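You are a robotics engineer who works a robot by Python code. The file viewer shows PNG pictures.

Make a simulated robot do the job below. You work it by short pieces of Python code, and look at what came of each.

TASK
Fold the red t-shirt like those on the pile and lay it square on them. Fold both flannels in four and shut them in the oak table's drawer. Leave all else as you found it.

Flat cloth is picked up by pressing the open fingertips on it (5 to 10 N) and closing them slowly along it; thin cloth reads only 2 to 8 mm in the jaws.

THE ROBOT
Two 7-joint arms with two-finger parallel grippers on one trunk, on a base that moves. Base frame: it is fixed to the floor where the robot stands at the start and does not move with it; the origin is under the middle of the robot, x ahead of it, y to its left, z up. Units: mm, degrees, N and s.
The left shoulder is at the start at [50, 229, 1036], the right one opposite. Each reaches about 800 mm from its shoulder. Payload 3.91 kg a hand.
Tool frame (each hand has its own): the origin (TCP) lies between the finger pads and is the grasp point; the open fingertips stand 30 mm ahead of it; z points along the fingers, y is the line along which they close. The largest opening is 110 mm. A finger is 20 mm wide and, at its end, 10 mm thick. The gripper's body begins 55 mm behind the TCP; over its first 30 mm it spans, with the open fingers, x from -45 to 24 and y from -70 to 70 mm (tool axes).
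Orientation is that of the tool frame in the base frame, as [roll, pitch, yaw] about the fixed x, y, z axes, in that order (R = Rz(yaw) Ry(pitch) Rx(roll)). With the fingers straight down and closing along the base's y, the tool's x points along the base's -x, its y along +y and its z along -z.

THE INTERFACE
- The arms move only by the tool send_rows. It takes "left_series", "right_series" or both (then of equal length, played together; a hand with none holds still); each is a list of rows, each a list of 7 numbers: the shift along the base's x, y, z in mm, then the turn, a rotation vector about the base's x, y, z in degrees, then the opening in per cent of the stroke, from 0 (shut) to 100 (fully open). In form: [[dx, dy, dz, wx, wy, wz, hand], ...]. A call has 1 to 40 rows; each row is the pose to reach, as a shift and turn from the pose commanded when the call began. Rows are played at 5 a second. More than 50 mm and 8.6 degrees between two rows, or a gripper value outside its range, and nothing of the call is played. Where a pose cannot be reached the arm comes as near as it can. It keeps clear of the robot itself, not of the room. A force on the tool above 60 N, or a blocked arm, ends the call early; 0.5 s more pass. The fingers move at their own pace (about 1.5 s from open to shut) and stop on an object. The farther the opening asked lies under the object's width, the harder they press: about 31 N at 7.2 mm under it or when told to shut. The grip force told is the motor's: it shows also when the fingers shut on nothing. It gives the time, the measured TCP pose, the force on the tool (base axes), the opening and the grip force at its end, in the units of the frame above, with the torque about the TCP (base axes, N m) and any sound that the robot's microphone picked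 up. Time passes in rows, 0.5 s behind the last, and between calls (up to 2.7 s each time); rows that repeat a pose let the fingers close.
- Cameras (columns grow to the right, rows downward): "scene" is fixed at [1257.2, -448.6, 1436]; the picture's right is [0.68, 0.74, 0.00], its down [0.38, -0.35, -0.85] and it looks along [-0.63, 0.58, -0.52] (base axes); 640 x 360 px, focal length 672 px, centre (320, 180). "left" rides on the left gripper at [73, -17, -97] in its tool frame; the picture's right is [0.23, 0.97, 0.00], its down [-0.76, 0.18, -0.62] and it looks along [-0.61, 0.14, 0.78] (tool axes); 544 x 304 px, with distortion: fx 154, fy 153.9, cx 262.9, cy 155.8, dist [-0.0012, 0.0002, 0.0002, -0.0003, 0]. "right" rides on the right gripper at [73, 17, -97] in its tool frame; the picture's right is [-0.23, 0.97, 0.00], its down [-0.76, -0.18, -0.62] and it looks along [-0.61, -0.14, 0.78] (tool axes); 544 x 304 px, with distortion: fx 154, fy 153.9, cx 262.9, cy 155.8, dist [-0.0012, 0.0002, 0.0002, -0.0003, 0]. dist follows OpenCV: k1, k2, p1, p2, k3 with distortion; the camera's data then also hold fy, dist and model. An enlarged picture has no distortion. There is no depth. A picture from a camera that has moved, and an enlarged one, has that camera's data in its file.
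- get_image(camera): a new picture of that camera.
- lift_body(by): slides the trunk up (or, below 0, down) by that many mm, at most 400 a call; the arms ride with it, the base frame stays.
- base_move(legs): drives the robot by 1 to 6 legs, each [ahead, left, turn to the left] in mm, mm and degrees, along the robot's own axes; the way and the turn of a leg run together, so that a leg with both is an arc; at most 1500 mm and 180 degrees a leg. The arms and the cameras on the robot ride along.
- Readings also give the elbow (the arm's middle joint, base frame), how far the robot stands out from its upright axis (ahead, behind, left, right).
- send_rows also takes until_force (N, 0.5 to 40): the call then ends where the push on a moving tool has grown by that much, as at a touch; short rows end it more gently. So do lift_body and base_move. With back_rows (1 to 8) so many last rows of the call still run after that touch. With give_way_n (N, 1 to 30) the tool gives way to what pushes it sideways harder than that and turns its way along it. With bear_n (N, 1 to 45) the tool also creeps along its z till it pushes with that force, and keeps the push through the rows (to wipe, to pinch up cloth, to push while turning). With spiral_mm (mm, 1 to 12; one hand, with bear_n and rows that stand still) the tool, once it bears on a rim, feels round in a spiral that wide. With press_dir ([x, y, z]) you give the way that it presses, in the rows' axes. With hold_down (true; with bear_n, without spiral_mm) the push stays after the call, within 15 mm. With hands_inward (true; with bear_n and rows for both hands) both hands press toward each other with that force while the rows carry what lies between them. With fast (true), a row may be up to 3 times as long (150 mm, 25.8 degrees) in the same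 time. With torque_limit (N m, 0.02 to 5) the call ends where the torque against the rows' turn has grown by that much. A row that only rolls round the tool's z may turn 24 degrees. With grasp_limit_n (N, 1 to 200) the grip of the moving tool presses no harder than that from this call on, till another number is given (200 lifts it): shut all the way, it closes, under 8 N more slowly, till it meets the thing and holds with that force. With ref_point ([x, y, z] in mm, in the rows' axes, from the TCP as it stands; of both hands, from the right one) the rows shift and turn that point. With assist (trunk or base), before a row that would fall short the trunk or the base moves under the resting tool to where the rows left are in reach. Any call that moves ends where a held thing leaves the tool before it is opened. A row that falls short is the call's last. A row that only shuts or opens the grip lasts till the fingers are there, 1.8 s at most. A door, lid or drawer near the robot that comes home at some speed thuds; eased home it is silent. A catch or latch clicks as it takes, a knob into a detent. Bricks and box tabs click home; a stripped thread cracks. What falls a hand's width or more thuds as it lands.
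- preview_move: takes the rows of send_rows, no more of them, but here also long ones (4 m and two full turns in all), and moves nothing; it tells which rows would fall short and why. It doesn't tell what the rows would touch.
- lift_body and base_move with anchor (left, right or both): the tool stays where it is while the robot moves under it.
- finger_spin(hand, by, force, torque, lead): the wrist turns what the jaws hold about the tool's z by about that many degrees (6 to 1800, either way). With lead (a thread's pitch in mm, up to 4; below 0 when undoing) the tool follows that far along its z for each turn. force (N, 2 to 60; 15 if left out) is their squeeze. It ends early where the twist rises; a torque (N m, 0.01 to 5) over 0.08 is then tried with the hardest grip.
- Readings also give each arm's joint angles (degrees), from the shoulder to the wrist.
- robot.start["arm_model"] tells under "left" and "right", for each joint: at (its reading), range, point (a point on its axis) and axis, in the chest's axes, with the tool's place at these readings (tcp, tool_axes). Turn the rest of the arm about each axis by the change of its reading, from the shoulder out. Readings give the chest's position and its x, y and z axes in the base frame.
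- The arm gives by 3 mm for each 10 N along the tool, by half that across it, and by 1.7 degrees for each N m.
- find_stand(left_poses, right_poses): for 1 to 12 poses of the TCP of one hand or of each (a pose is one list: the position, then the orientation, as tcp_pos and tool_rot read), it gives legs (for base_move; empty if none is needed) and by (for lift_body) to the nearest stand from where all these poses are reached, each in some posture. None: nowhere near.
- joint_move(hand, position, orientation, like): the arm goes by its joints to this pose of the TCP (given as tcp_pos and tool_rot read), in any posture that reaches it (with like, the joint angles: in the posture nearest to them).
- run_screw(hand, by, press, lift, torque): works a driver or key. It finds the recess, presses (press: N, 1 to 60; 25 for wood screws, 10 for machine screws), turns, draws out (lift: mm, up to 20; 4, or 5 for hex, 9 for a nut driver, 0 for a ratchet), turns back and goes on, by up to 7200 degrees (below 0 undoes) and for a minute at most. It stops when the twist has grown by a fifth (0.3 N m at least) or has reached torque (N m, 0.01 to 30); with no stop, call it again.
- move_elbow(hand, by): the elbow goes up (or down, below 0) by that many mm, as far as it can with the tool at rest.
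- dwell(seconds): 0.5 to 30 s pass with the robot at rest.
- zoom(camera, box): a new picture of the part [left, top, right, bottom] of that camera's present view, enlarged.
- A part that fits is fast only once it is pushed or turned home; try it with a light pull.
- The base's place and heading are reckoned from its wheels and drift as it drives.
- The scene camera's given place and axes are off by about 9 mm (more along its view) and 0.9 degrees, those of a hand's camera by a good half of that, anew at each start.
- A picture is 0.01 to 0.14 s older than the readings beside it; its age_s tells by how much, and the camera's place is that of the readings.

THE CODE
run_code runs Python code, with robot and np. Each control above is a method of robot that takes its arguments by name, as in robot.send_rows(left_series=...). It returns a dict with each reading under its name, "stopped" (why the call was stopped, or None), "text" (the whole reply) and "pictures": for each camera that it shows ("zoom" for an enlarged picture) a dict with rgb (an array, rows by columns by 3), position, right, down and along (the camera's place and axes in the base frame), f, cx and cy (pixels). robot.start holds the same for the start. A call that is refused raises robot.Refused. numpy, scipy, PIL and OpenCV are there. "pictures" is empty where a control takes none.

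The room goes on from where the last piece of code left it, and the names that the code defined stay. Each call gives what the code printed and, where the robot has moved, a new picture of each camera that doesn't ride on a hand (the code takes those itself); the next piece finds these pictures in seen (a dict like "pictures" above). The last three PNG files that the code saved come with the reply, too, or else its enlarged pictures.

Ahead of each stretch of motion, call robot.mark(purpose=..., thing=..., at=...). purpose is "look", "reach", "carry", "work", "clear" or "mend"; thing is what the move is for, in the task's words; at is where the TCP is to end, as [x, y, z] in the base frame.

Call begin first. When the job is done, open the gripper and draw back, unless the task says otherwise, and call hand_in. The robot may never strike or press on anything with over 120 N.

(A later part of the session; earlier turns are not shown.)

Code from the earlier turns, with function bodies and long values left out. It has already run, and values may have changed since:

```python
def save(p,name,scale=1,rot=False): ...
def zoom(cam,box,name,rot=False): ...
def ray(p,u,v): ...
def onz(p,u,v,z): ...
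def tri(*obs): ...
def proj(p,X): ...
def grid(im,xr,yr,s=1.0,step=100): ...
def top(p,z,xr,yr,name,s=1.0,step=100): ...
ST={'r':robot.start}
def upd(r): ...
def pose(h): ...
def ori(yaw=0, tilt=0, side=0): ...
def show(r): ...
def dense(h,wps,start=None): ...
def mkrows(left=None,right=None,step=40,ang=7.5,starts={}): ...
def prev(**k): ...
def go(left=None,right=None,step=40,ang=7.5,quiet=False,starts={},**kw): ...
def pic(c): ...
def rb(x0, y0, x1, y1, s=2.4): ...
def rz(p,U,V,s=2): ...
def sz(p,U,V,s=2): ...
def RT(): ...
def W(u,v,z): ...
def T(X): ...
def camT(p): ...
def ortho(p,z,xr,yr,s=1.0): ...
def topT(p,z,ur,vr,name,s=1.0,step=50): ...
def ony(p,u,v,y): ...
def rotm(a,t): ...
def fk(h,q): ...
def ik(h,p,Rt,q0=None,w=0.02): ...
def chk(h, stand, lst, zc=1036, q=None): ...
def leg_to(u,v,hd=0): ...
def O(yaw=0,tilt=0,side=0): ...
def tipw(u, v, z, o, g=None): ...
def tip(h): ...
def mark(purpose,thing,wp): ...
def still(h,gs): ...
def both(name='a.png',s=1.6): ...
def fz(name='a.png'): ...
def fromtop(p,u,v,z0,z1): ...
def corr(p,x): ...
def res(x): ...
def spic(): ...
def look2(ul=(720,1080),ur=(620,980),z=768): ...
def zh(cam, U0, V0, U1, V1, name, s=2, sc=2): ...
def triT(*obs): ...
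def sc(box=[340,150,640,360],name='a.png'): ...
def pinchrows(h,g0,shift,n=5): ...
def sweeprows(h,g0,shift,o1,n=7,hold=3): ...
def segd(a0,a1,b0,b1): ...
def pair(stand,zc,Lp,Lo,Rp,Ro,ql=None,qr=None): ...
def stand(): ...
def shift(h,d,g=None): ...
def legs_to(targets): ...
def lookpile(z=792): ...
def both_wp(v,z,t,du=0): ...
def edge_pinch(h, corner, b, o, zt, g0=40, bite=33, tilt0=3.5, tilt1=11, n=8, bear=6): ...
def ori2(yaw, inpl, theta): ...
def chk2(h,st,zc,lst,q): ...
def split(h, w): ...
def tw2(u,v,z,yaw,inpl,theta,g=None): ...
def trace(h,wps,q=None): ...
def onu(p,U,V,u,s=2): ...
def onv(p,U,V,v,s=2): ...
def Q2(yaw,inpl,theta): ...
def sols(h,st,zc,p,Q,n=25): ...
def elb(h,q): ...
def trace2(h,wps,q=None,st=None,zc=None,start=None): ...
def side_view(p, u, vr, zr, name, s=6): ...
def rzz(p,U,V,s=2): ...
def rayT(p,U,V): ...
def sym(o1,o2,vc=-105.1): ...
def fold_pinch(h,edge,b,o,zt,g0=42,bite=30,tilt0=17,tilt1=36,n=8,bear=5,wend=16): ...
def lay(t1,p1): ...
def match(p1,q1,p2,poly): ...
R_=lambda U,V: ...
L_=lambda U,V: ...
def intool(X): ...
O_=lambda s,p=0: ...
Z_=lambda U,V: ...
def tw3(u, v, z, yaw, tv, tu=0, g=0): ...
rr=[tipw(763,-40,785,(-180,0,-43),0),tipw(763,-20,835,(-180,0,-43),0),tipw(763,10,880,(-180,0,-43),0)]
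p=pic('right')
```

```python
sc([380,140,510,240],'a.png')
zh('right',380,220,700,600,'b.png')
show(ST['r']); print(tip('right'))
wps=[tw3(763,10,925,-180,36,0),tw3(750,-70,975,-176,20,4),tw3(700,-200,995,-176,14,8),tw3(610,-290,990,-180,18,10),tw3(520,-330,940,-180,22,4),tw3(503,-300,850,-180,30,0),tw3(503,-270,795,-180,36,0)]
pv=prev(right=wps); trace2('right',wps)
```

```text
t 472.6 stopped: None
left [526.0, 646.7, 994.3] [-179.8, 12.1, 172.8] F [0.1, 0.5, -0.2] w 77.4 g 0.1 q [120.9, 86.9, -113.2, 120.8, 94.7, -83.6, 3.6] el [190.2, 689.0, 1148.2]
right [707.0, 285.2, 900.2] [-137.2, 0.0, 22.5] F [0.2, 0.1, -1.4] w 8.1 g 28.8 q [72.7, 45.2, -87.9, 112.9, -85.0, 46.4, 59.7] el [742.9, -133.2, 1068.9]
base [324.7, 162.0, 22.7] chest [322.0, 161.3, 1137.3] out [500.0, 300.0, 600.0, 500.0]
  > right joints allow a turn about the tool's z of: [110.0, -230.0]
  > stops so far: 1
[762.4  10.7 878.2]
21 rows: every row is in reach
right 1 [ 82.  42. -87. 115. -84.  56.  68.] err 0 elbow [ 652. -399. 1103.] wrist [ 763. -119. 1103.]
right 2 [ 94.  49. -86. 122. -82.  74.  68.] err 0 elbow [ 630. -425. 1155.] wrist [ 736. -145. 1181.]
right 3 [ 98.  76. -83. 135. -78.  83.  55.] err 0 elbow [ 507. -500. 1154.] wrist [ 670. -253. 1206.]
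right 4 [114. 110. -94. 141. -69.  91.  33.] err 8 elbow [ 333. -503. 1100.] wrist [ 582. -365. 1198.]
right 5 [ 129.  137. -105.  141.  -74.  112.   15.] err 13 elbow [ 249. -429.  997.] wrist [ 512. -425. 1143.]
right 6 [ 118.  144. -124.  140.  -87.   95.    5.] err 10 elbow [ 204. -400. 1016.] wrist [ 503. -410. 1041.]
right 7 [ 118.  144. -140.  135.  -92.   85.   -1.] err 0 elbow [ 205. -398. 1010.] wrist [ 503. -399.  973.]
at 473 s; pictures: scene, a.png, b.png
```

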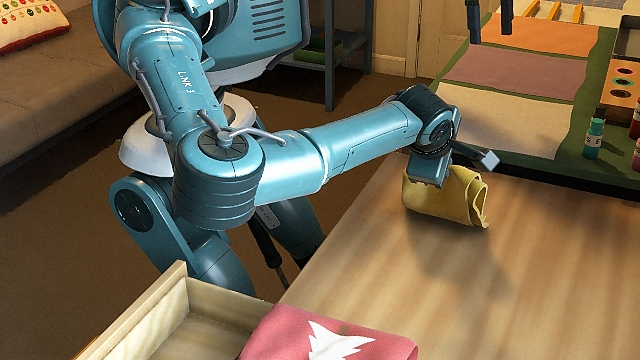

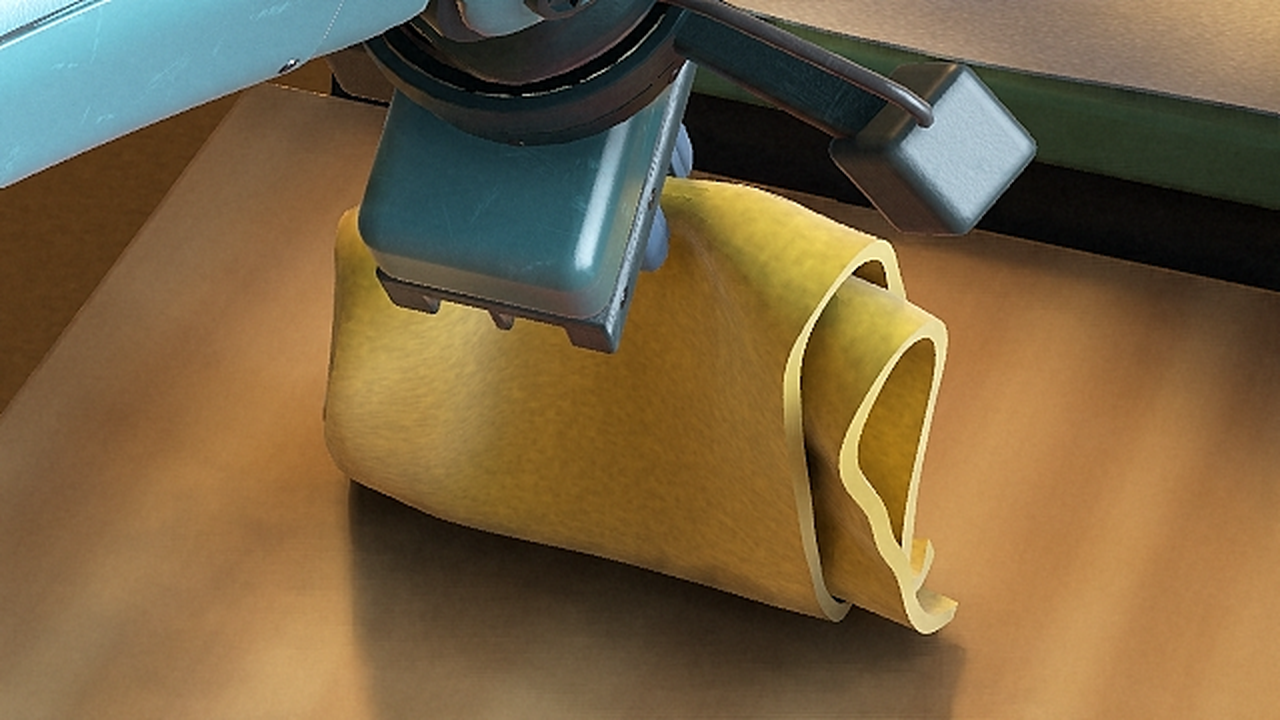

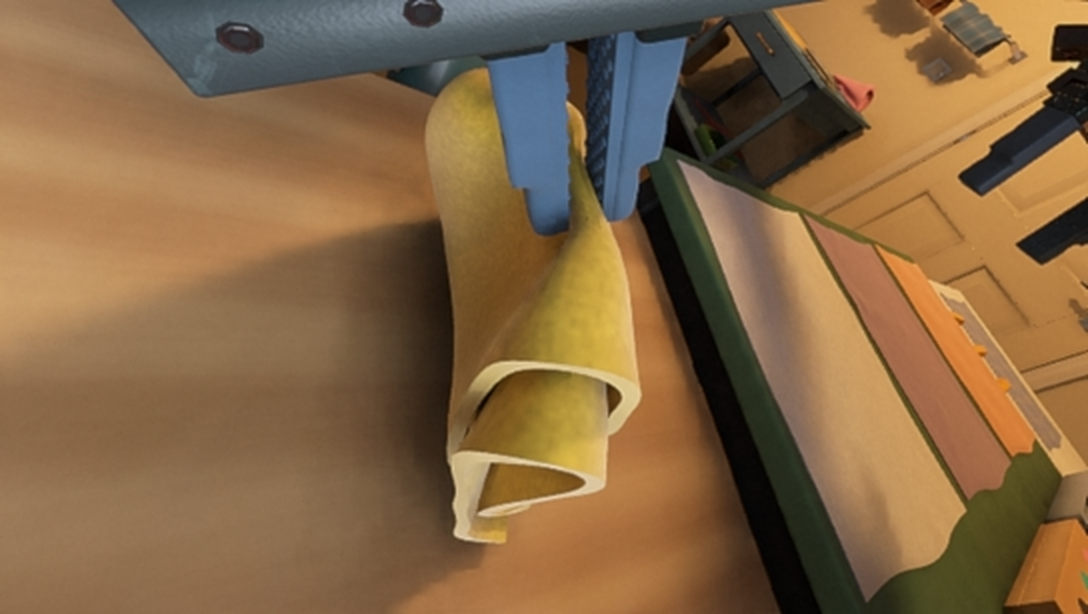

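```python
mark('carry','yellow flannel',tw3(503,-375,658,-180,36,0))
go(right=wps[:2],step=25,ang=6)
p=pic('right'); save(p,'r.png',2,True)
sc([330,100,510,260],'a.png')
```

```text
t 474.4 stopped: None
left [526.0, 646.7, 994.3] [-179.7, 12.1, 172.8] F [0.2, 0.4, -0.2] w 77.4 g 0.0 q [120.9, 86.9, -113.2, 120.8, 94.8, -83.6, 3.6] el [190.2, 689.0, 1148.2]
right [721.0, 214.6, 1002.7] [-160.2, -5.1, 26.5] F [0.4, 0.6, -1.0] w 8.1 g 28.5 q [94.4, 49.2, -86.3, 121.3, -81.2, 74.3, 67.7] el [743.9, -150.0, 1155.0]
base [324.7, 161.9, 22.7] chest [322.1, 161.2, 1137.2] out [480.0, 300.0, 600.0, 510.0]
  > right joints allow a turn about the tool's z of: [100.0, -240.0]
  > stops so far: 1
at 475 s; pictures: scene, r.png, a.png
```

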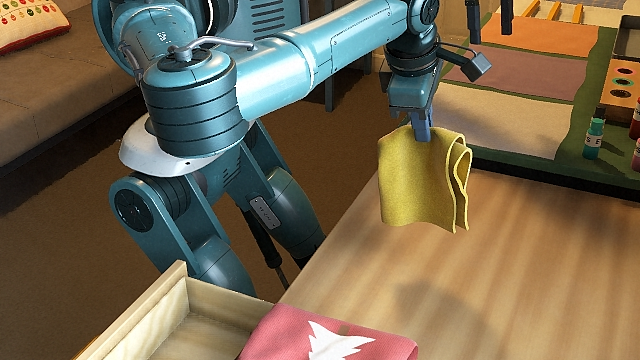

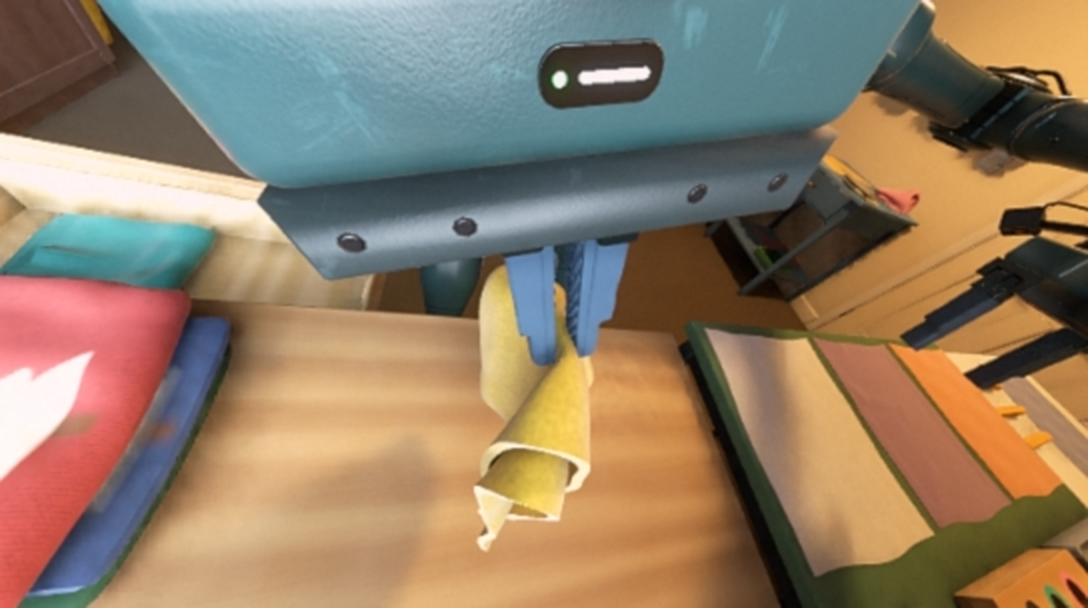

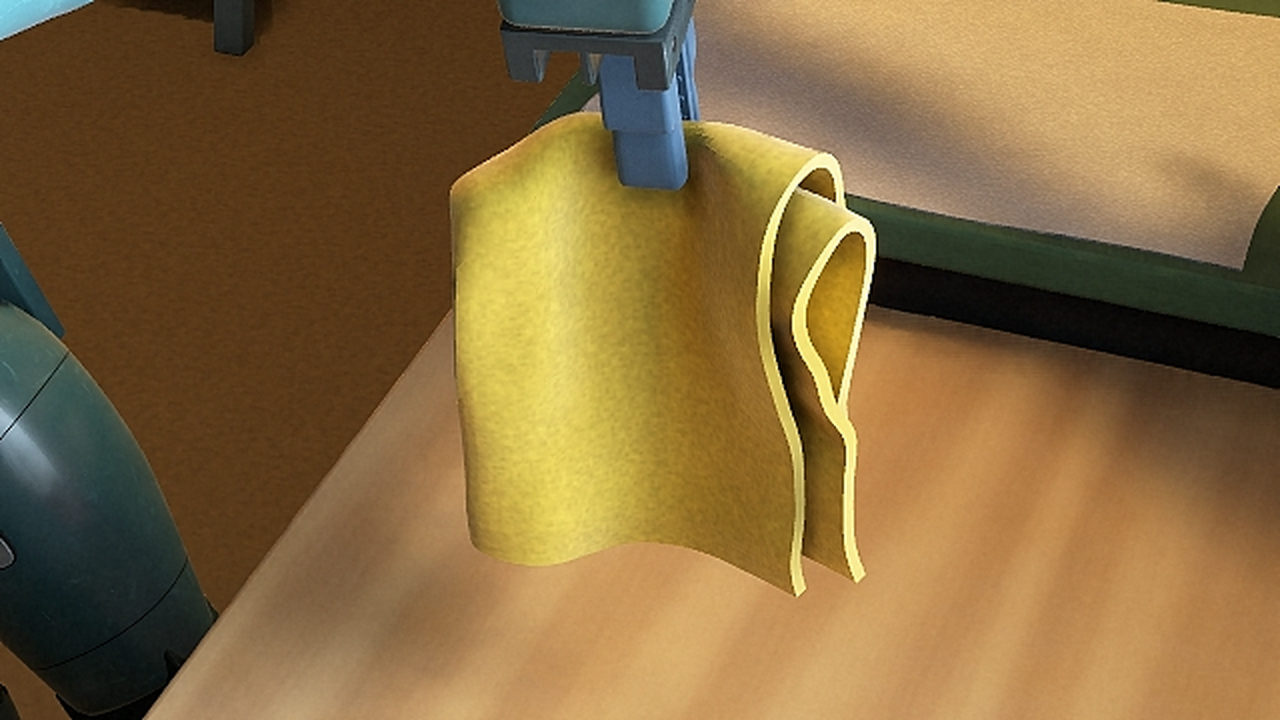

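```python
ps=sc([330,100,510,260],'a.png'); print(ps['rgb'].shape)
pz=zh('right',0,200,400,608,'b.png')
print(tip('right'))
```

```text
(360, 640, 3)
[749.8 -70.  974.6]
at 477 s; pictures: a.png, b.png
```

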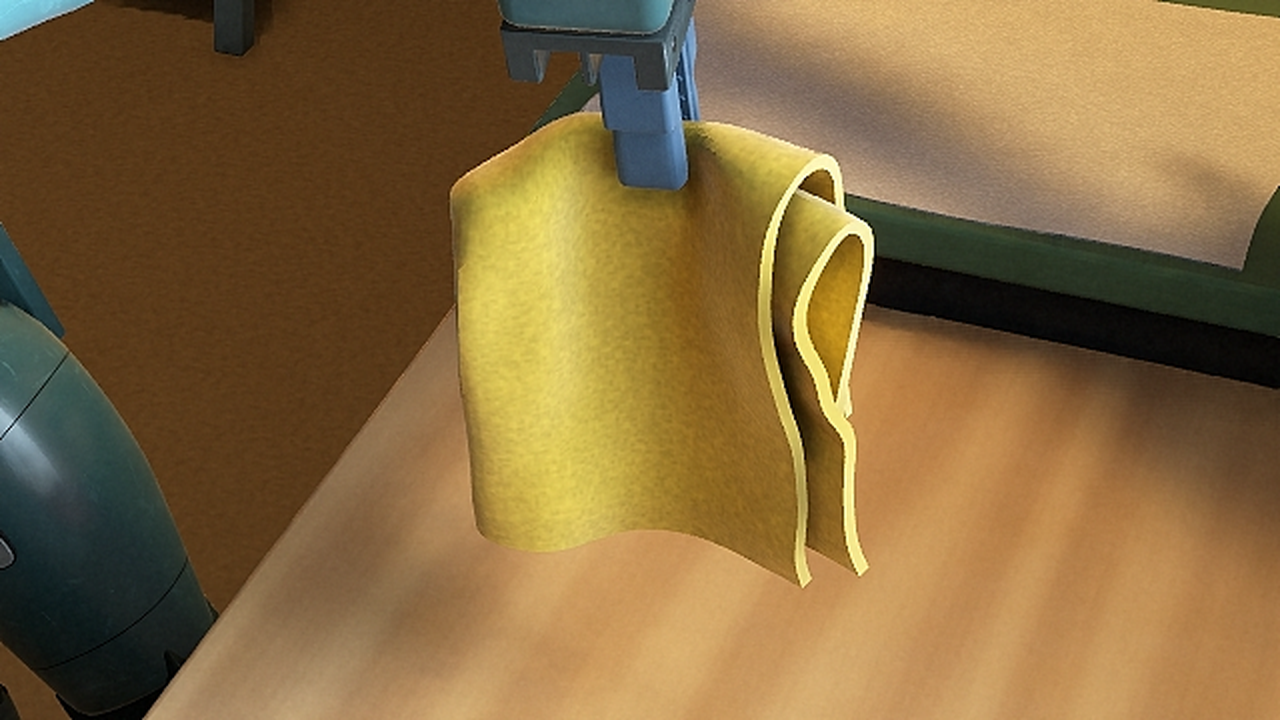

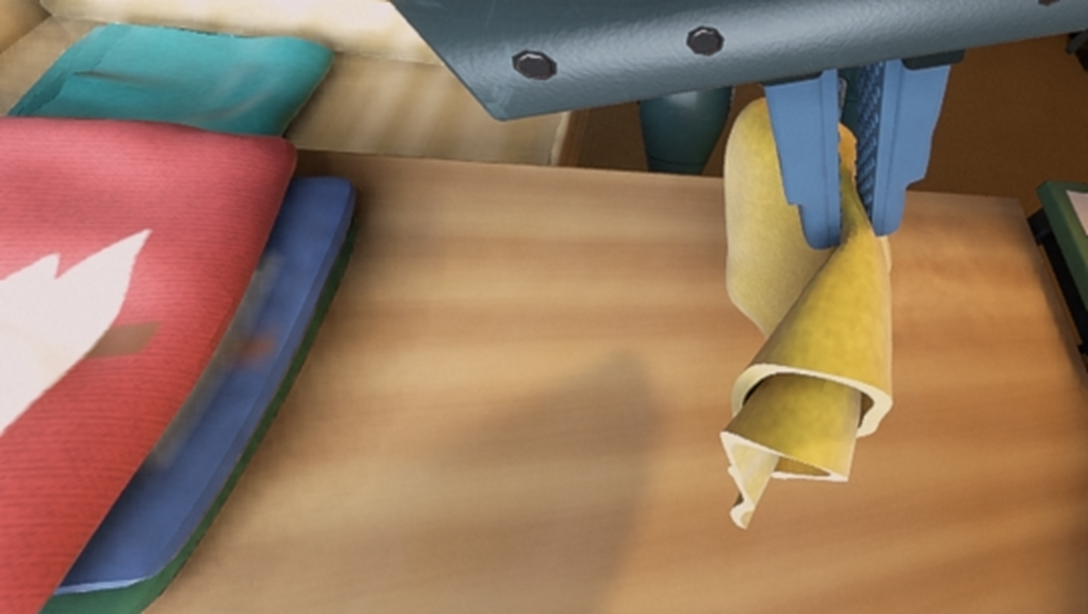

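```python
print(onv(ps,650,188,-80),onv(ps,805,587,-95),onv(ps,863,575,-75),onv(ps,520,552,-85),onv(ps,452,190,-75),onv(ps,872,240,-60))
for U,V in [(352,185),(165,572)]: print('blue',T(onz(*rzz(pz,U,V),780)).round())
for U,V in [(296,150),(150,455),(60,590)]: print('red',T(onz(*rzz(pz,U,V),812)).round())
```

```text
[752. -80. 972.] [816. -95. 849.] [830. -75. 844.] [718. -85. 828.] [686. -75. 954.] [818. -60. 958.]
blue [ 643. -296.  780.]
blue [ 814. -289.  780.]
red [ 642. -308.  812.]
red [ 778. -293.  812.]
red [ 815. -295.  812.]
at 477 s; pictures: none, as the robot has not moved
```

```python
pc=sc([420,20,520,100],'a.png')
p_,q_=pose('right'); print('cam',T(p_+q_.apply([73,17,-97])).round(), 'cam back',T(p_+q_.apply([95,22,-125])).round())
wA=[tw3(700,-200,997,-176,14,8),tw3(612,-295,992,-180,18,10),tw3(525,-335,950,-180,22,6),tw3(503,-305,870,-180,29,2),tw3(502,-266,803,-180,37,2)]
wB=[tw3(502,-268,785,-180,37,3),tw3(502,-288,765,-180,37,4),tw3(502,-326,730,-180,37,6),tw3(502,-368,692,-180,37,8),tw3(502,-392,668,-180,37,8)]
pv=prev(right=wA+wB); trace2('right',wA+wB)
for w in wA+wB: print(T(w[0]+w[1].apply([73,17,-97])).round(),T(w[0]+w[1].apply([108,22,-112])).round(),T(w[0]+w[1].apply([-45,70,-55])).round(),T(w[0]+w[1].apply([-45,-70,-55])).round())
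```

```text
cam [ 816. -125. 1094.] cam back [ 837. -138. 1121.]
23 rows: every row is in reach
right 1 [ 99.  75. -83. 135. -77.  83.  55.] err 0 elbow [ 507. -500. 1155.] wrist [ 670. -253. 1208.]
right 2 [108. 110. -88. 141. -69.  89.  32.] err 4 elbow [ 327. -502. 1110.] wrist [ 580. -367. 1199.]
right 3 [ 130.  137. -103.  141.  -73.  112.   15.] err 10 elbow [ 250. -430.  997.] wrist [ 508. -426. 1153.]
right 4 [ 116.  144. -119.  141.  -83.   96.    4.] err 9 elbow [ 201. -401. 1022.] wrist [ 498. -417. 1060.]
right 5 [ 115.  144. -138.  136.  -90.   82.   -2.] err 2 elbow [ 198. -398. 1021.] wrist [ 496. -398.  979.]
right 6 [ 115.  144. -141.  134.  -92.   79.   -5.] err 0 elbow [ 198. -397. 1020.] wrist [ 493. -400.  960.]
right 7 [ 116.  144. -142.  128.  -91.   78.  -11.] err 0 elbow [ 200. -397. 1017.] wrist [ 490. -420.  940.]
right 8 [ 119.  144. -144.  117.  -90.   77.  -22.] err 0 elbow [ 207. -398. 1006.] wrist [ 484. -458.  905.]
right 9 [ 124.  144. -144.  105.  -89.   79.  -32.] err 7 elbow [ 219. -397.  987.] wrist [ 476. -504.  872.]
right 10 [ 129.  144. -144.   96.  -90.   83.  -38.] err 15 elbow [ 233. -397.  971.] wrist [ 474. -532.  854.]
[ 757. -242. 1126.] [ 790. -248. 1145.] [ 651. -291. 1056.] [ 637. -156. 1088.]
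[ 664. -350. 1118.] [ 696. -360. 1137.] [ 557. -388. 1042.] [ 550. -255. 1085.]
[ 586. -398. 1068.] [ 620. -409. 1084.] [ 475. -432.  998.] [ 469. -302. 1050.]
[ 572. -381.  975.] [ 607. -393.  987.] [ 457. -407.  909.] [ 454. -285.  977.]
[ 572. -356.  897.] [ 606. -369.  907.] [ 456. -373.  827.] [ 453. -261.  911.]
[ 570. -358.  880.] [ 605. -371.  891.] [ 456. -375.  808.] [ 451. -263.  893.]
[ 568. -378.  861.] [ 603. -391.  872.] [ 455. -395.  788.] [ 449. -283.  872.]
[ 565. -416.  828.] [ 599. -429.  841.] [ 455. -433.  751.] [ 446. -321.  835.]
[ 562. -458.  792.] [ 595. -471.  806.] [ 454. -475.  711.] [ 442. -363.  795.]
[ 562. -482.  768.] [ 595. -495.  782.] [ 454. -499.  687.] [ 442. -387.  771.]
at 477 s; pictures: scene, a.png
```

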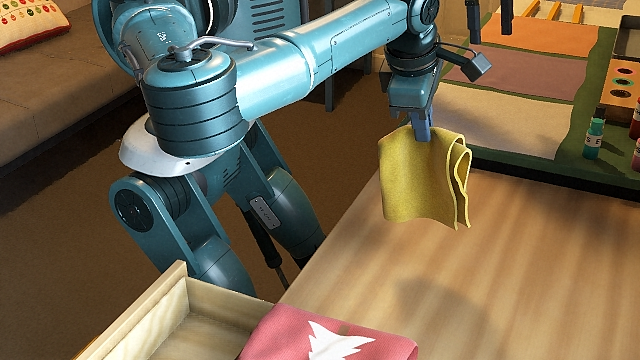

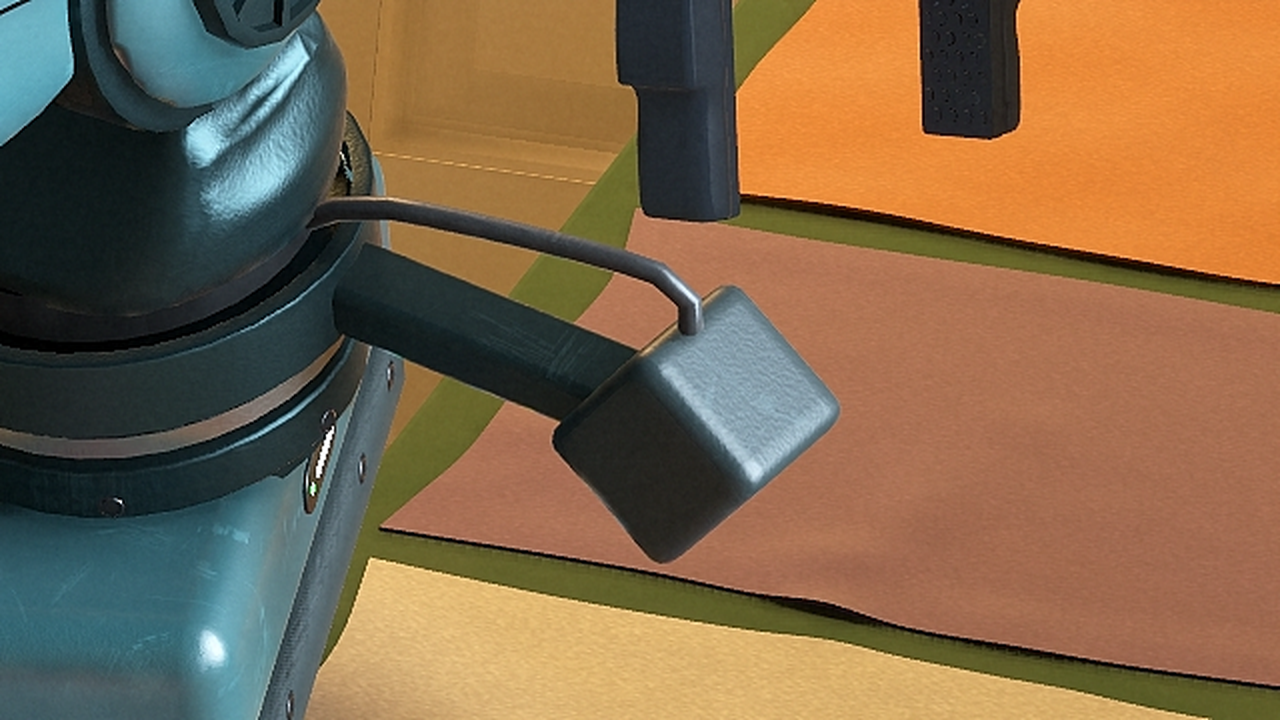

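```python
go(right=wA,step=28,ang=6)
print(tip('right'))
p=pic('right'); save(p,'r.png',2,True)
sc([70,200,330,360],'a.png')
```

```text
t 482.1 stopped: None
left [525.9, 646.7, 994.4] [-179.8, 12.1, 172.8] F [0.2, 0.6, -0.1] w 77.4 g 0.1 q [121.0, 86.9, -113.1, 120.7, 94.9, -83.8, 3.6] el [190.0, 689.1, 1147.0]
right [572.2, -68.9, 827.1] [-143.6, -2.2, 22.7] F [0.4, 0.1, -1.5] w 7.8 g 27.9 q [92.8, 128.0, -131.8, 136.8, -81.4, 58.9, -3.5] el [392.1, -333.0, 1113.9]
base [324.7, 161.9, 22.7] chest [322.0, 161.3, 1135.9] out [420.0, 300.0, 600.0, 550.0]
  > right joints allow a turn about the tool's z of: [180.0, -170.0]
  > stops so far: 1
[ 502.2 -266.6  803. ]
at 483 s; pictures: scene, r.png, a.png
```

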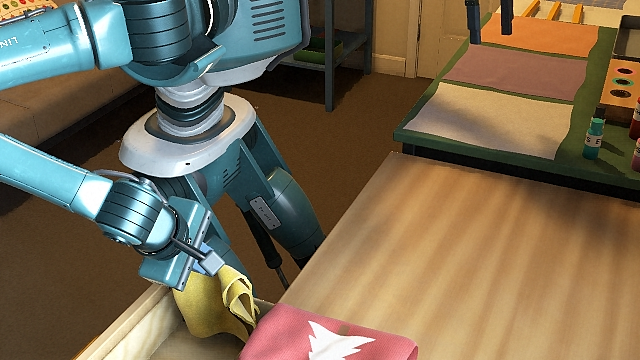

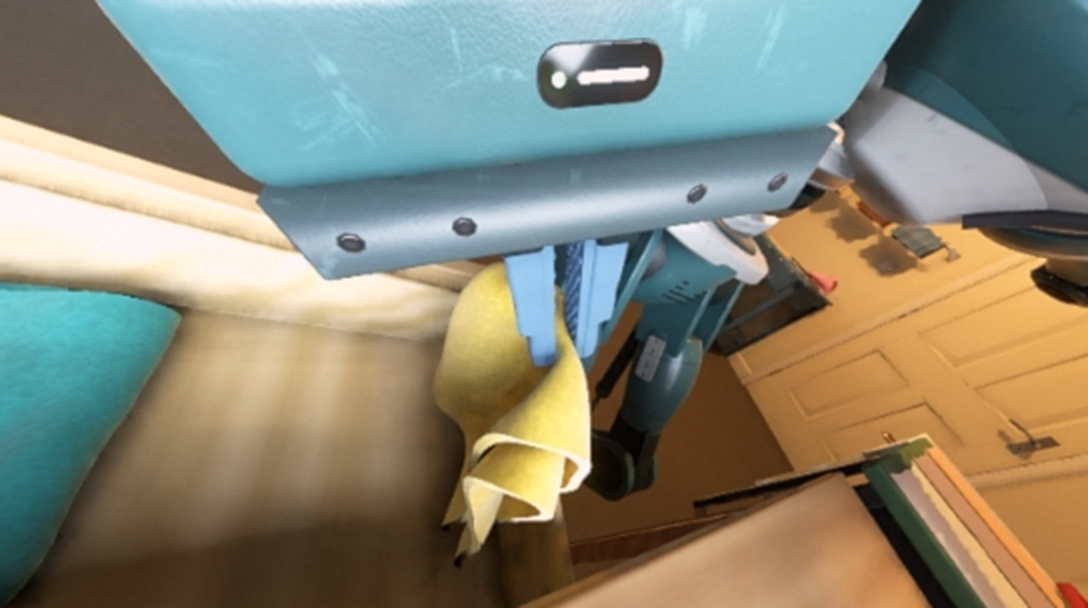

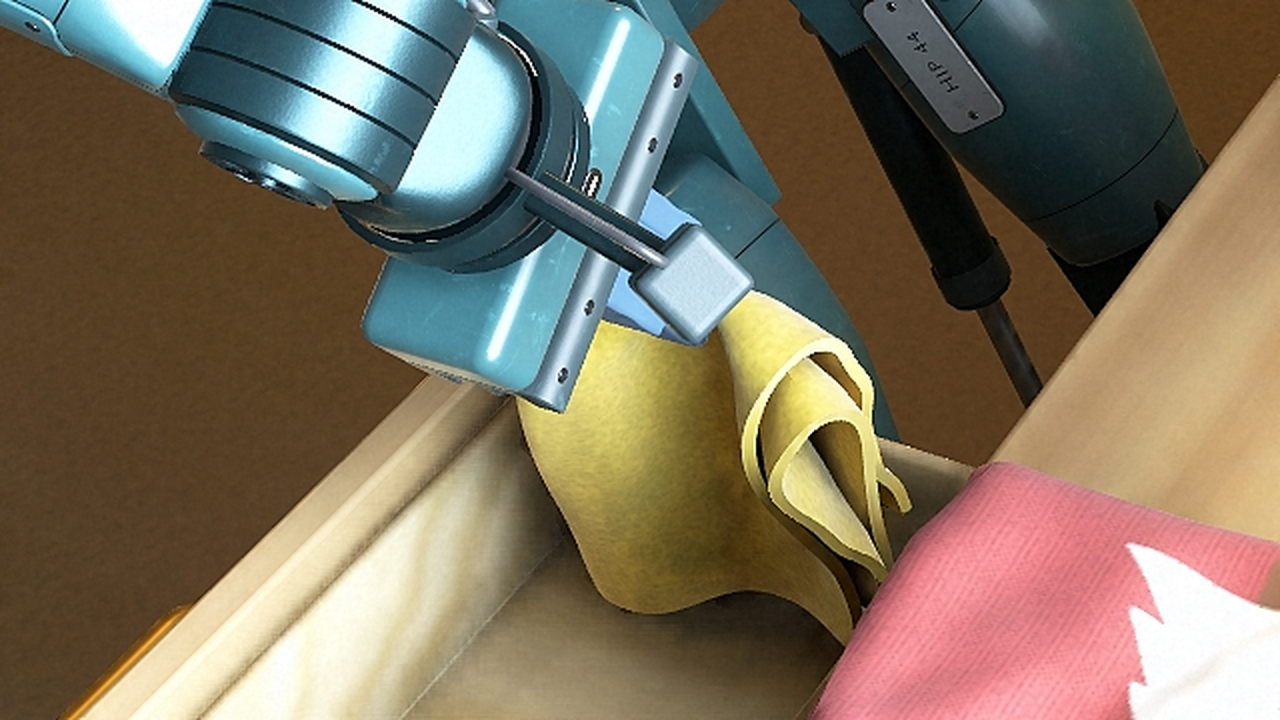

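```python
ps=sc([190,250,290,350],'a.png')
pz=zh('right',380,330,680,608,'b.png')
```

```text
at 483 s; pictures: a.png, b.png
```

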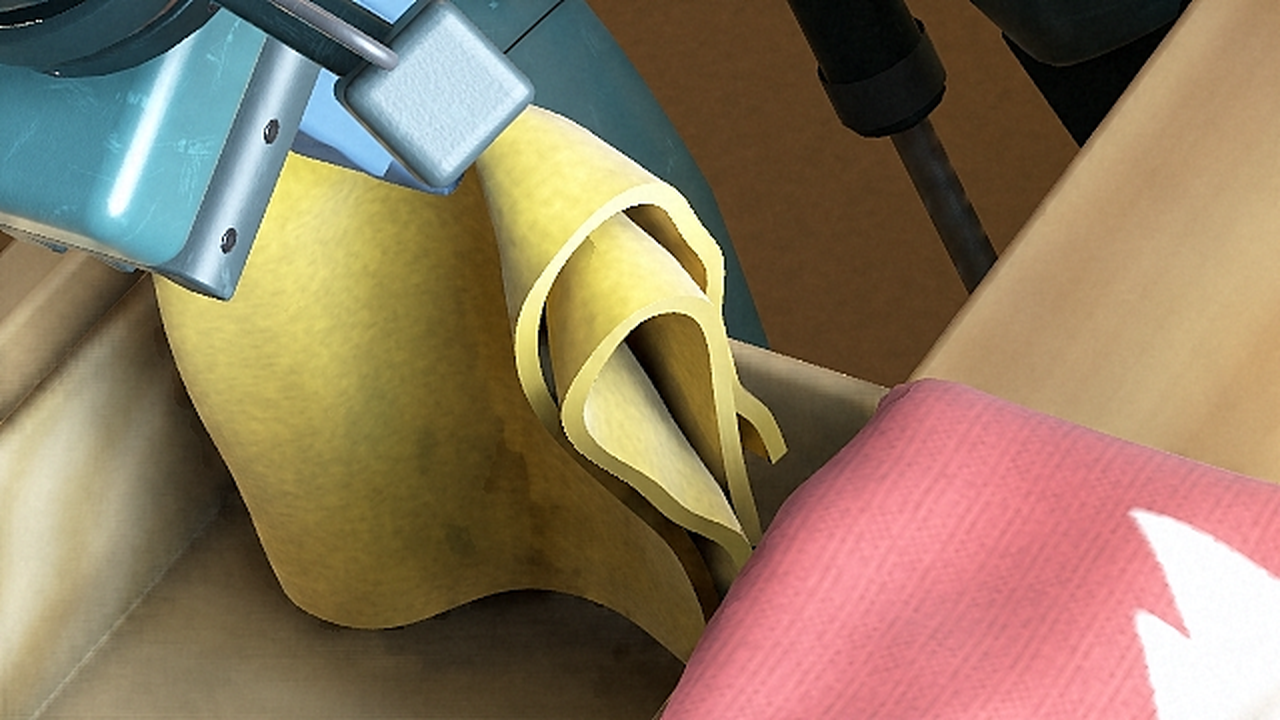

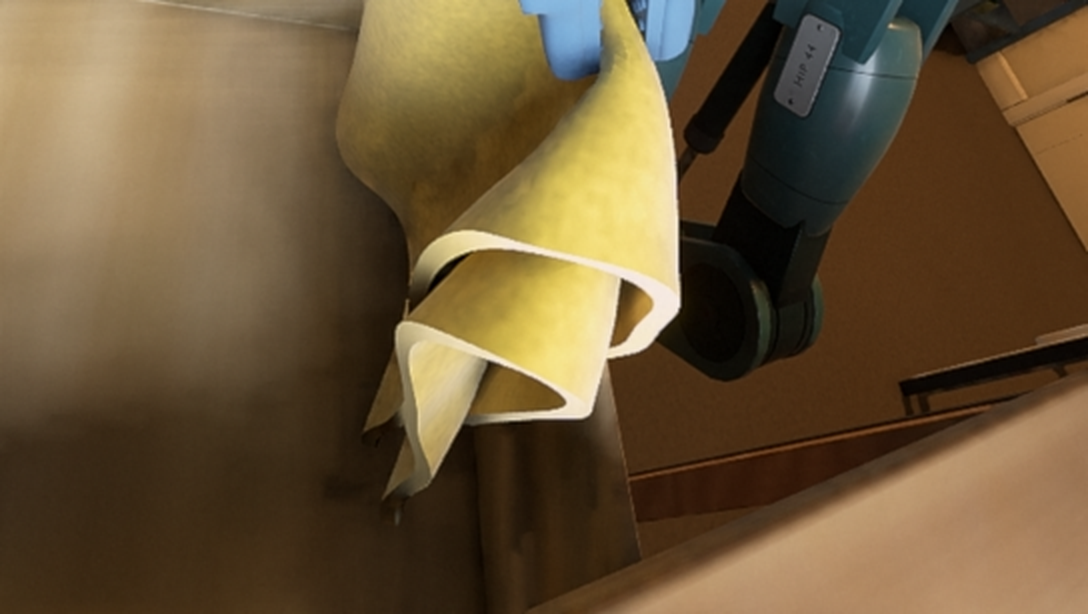

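```python
wB=[tw3(502,-273,787,-180,37,3),tw3(502,-296,764,-180,37,4),tw3(502,-334,729,-180,37,6),tw3(502,-374,694,-180,36,7),tw3(502,-397,674,-180,35,7)]
pv=prev(right=wB)
if 'every row' in pv['text']:
    go(right=wB,step=16,ang=5)
    print(tip('right'))
    p=pic('right'); save(p,'r.png',2,True)
    sc([70,220,330,360],'a.png')
```

```text
7 rows: every row is in reach
t 486.9 stopped: None
left [525.8, 646.6, 994.0] [-179.8, 12.1, 172.8] F [0.2, 0.5, -0.2] w 77.4 g 0.0 q [120.8, 86.9, -113.2, 120.8, 94.7, -83.6, 3.6] el [189.9, 689.0, 1148.0]
right [621.1, -189.3, 698.2] [-144.7, -6.8, 22.8] F [0.4, 0.4, -1.3] w 7.8 g 28.1 q [80.1, 100.5, -147.0, 97.0, -31.7, 37.5, -61.4] el [533.0, -331.1, 1127.9]
base [324.7, 161.9, 22.7] chest [321.8, 161.2, 1136.9] out [420.0, 300.0, 600.0, 610.0]
  > right joints allow a turn about the tool's z of: [240.0, -110.0]
  > stops so far: 1
[ 502.8 -397.   673.9]
at 487 s; pictures: scene, r.png, a.png
```

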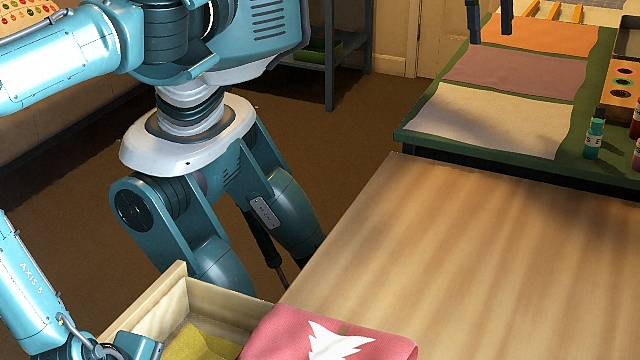

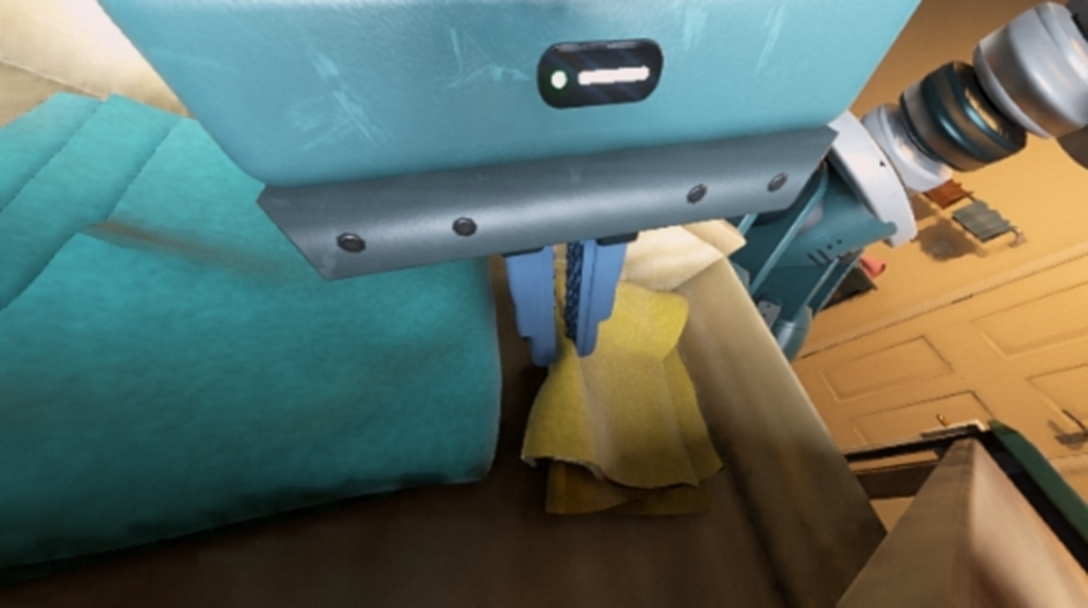

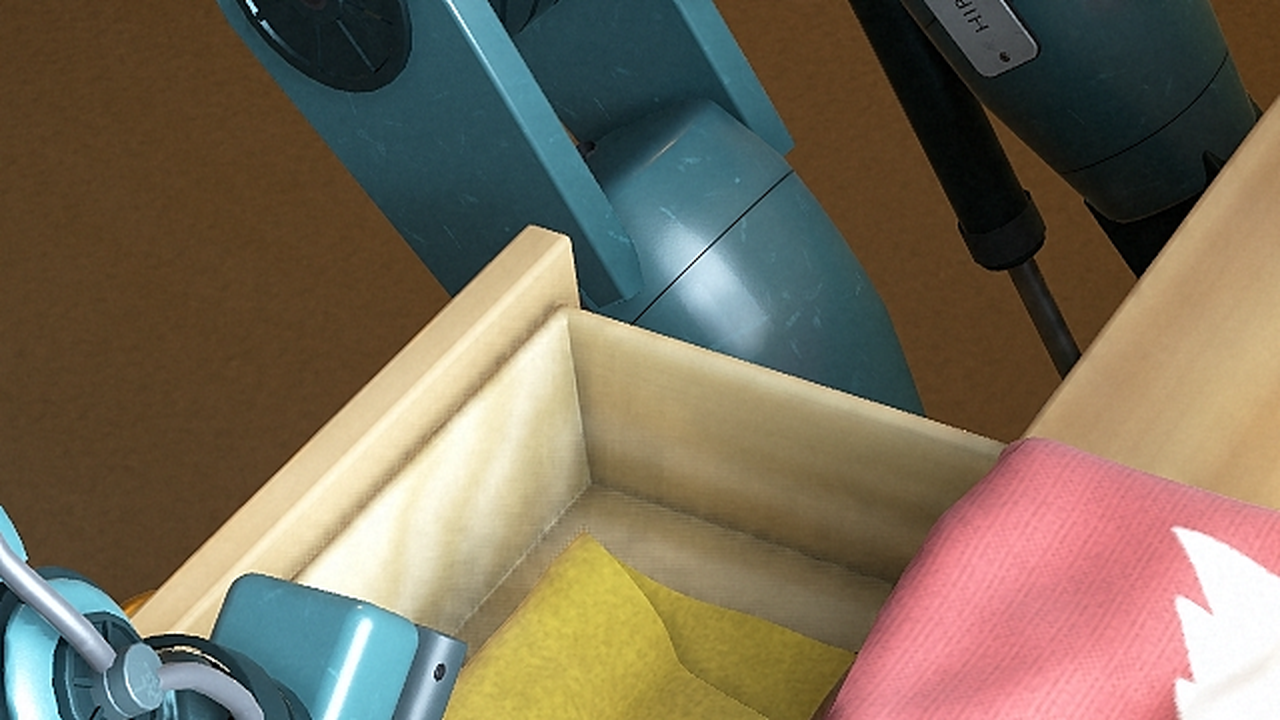

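```python
go(right=[tw3(502,-402,655,-180,35,7)],step=6,until_force=3)
t=tip('right');print(t)
mark('clear','yellow flannel',tw3(500,-440,800,-180,20,7,30))
z=t[2]
w=[tw3(502,t[1]-2,z+3,-180,35,7,16),tw3(502,t[1]-5,z+7,-180,35,7,22),tw3(502,t[1]-12,z+16,-180,35,7,24),tw3(501,t[1]-24,z+36,-180,33,7,26),tw3(500,-440,740,-180,28,6,28),tw3(500,-440,800,-180,20,5,30)]
pv=prev(right=w)
if 'every row' in pv['text']:
    go(right=w,step=25,ang=6)
    p=pic('right'); save(p,'r.png',2,True)
    sc([70,220,330,360],'a.png')
```

```text
t 488.2 stopped: None
left [526.0, 646.8, 994.3] [-179.7, 12.1, 172.8] F [-0.1, 0.4, -0.1] w 77.4 g 0.0 q [120.9, 86.9, -113.2, 120.8, 94.8, -83.6, 3.6] el [189.9, 689.0, 1148.0]
right [621.9, -193.9, 680.2] [-144.8, -7.1, 22.5] F [0.4, 0.4, 1.6] w 7.8 g 29.0 q [73.7, 93.7, -148.0, 93.1, -15.2, 34.9, -74.6] el [566.0, -321.1, 1123.9]
base [324.7, 161.9, 22.7] chest [322.0, 161.3, 1136.9] out [420.0, 300.0, 600.0, 610.0]
  > right joints allow a turn about the tool's z of: [250.0, -90.0]
  > stops so far: 1
[ 502.  -401.6  655.9]
8 rows: every row is in reach
t 490.7 stopped: None
left [525.8, 646.8, 994.4] [-179.8, 12.1, 172.8] F [0.2, 0.6, -0.2] w 77.4 g 0.1 q [115.9, 87.0, -108.0, 120.8, 94.6, -84.0, 3.6] el [189.7, 688.8, 1146.9]
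right [632.3, -223.6, 827.9] [-160.3, -5.0, 22.6] F [0.6, 0.2, -0.6] w 31.9 g 0.1 q [43.9, 123.3, -98.0, 119.1, -56.2, 39.0, -33.2] el [463.1, -321.1, 1246.2]
base [324.7, 162.0, 22.7] chest [321.9, 161.3, 1136.7] out [420.0, 300.0, 600.0, 590.0]
  > right joints allow a turn about the tool's z of: [310.0, -150.0]
  > stops so far: 1
at 491 s; pictures: scene, r.png, a.png
```

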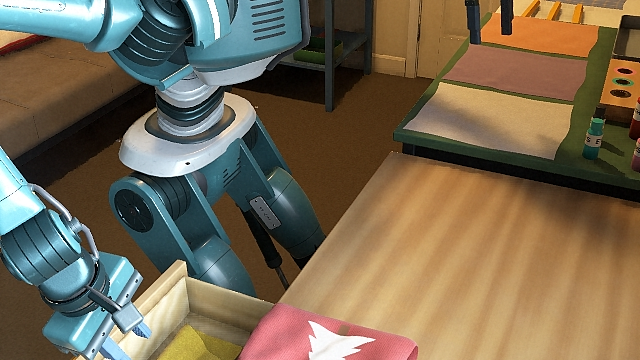

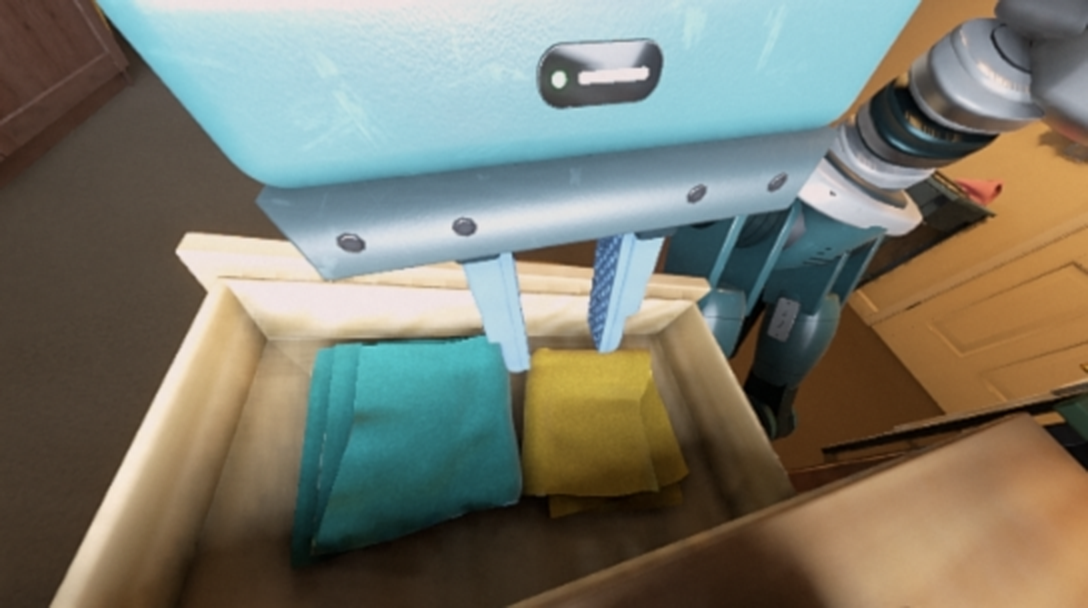

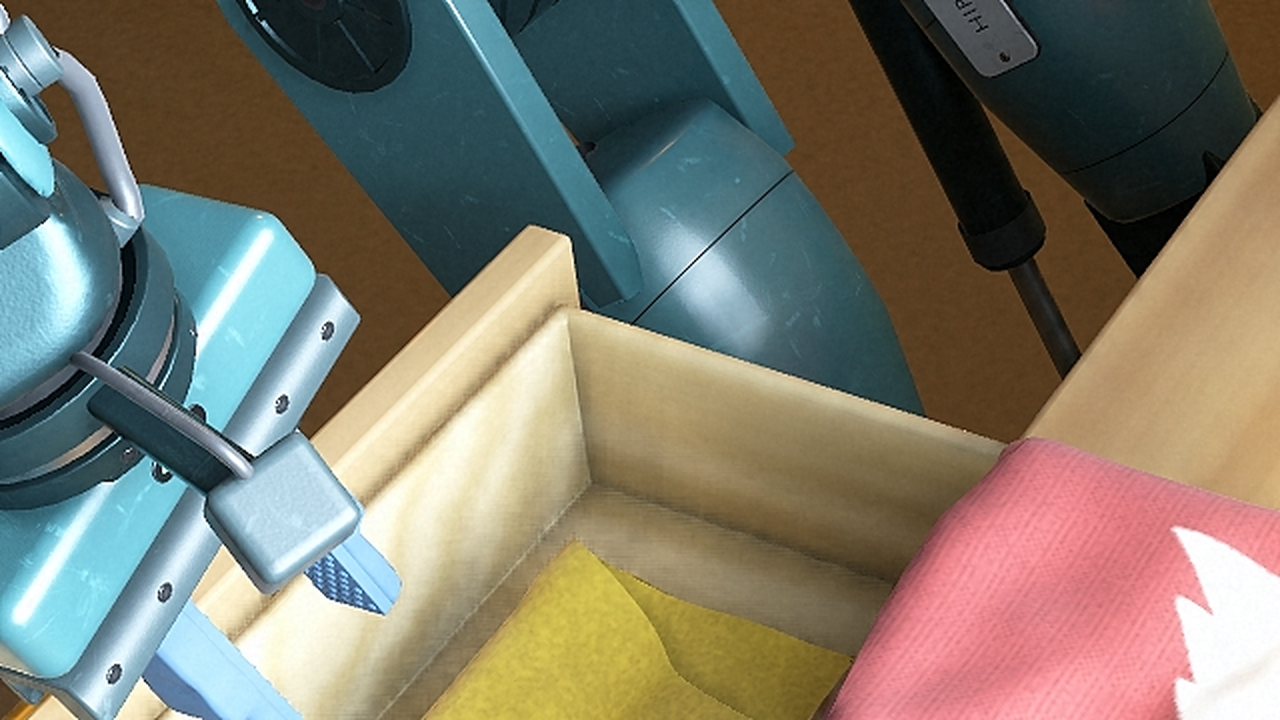

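```python
pz=zh('right',480,320,740,540,'a.png')
pz2=zh('right',260,300,740,600,'b.png')
topT(pz2,658,(400,620),(-620,-220),'c.png',2.8)
```

```text
at 491 s; pictures: a.png, b.png, c.png
```

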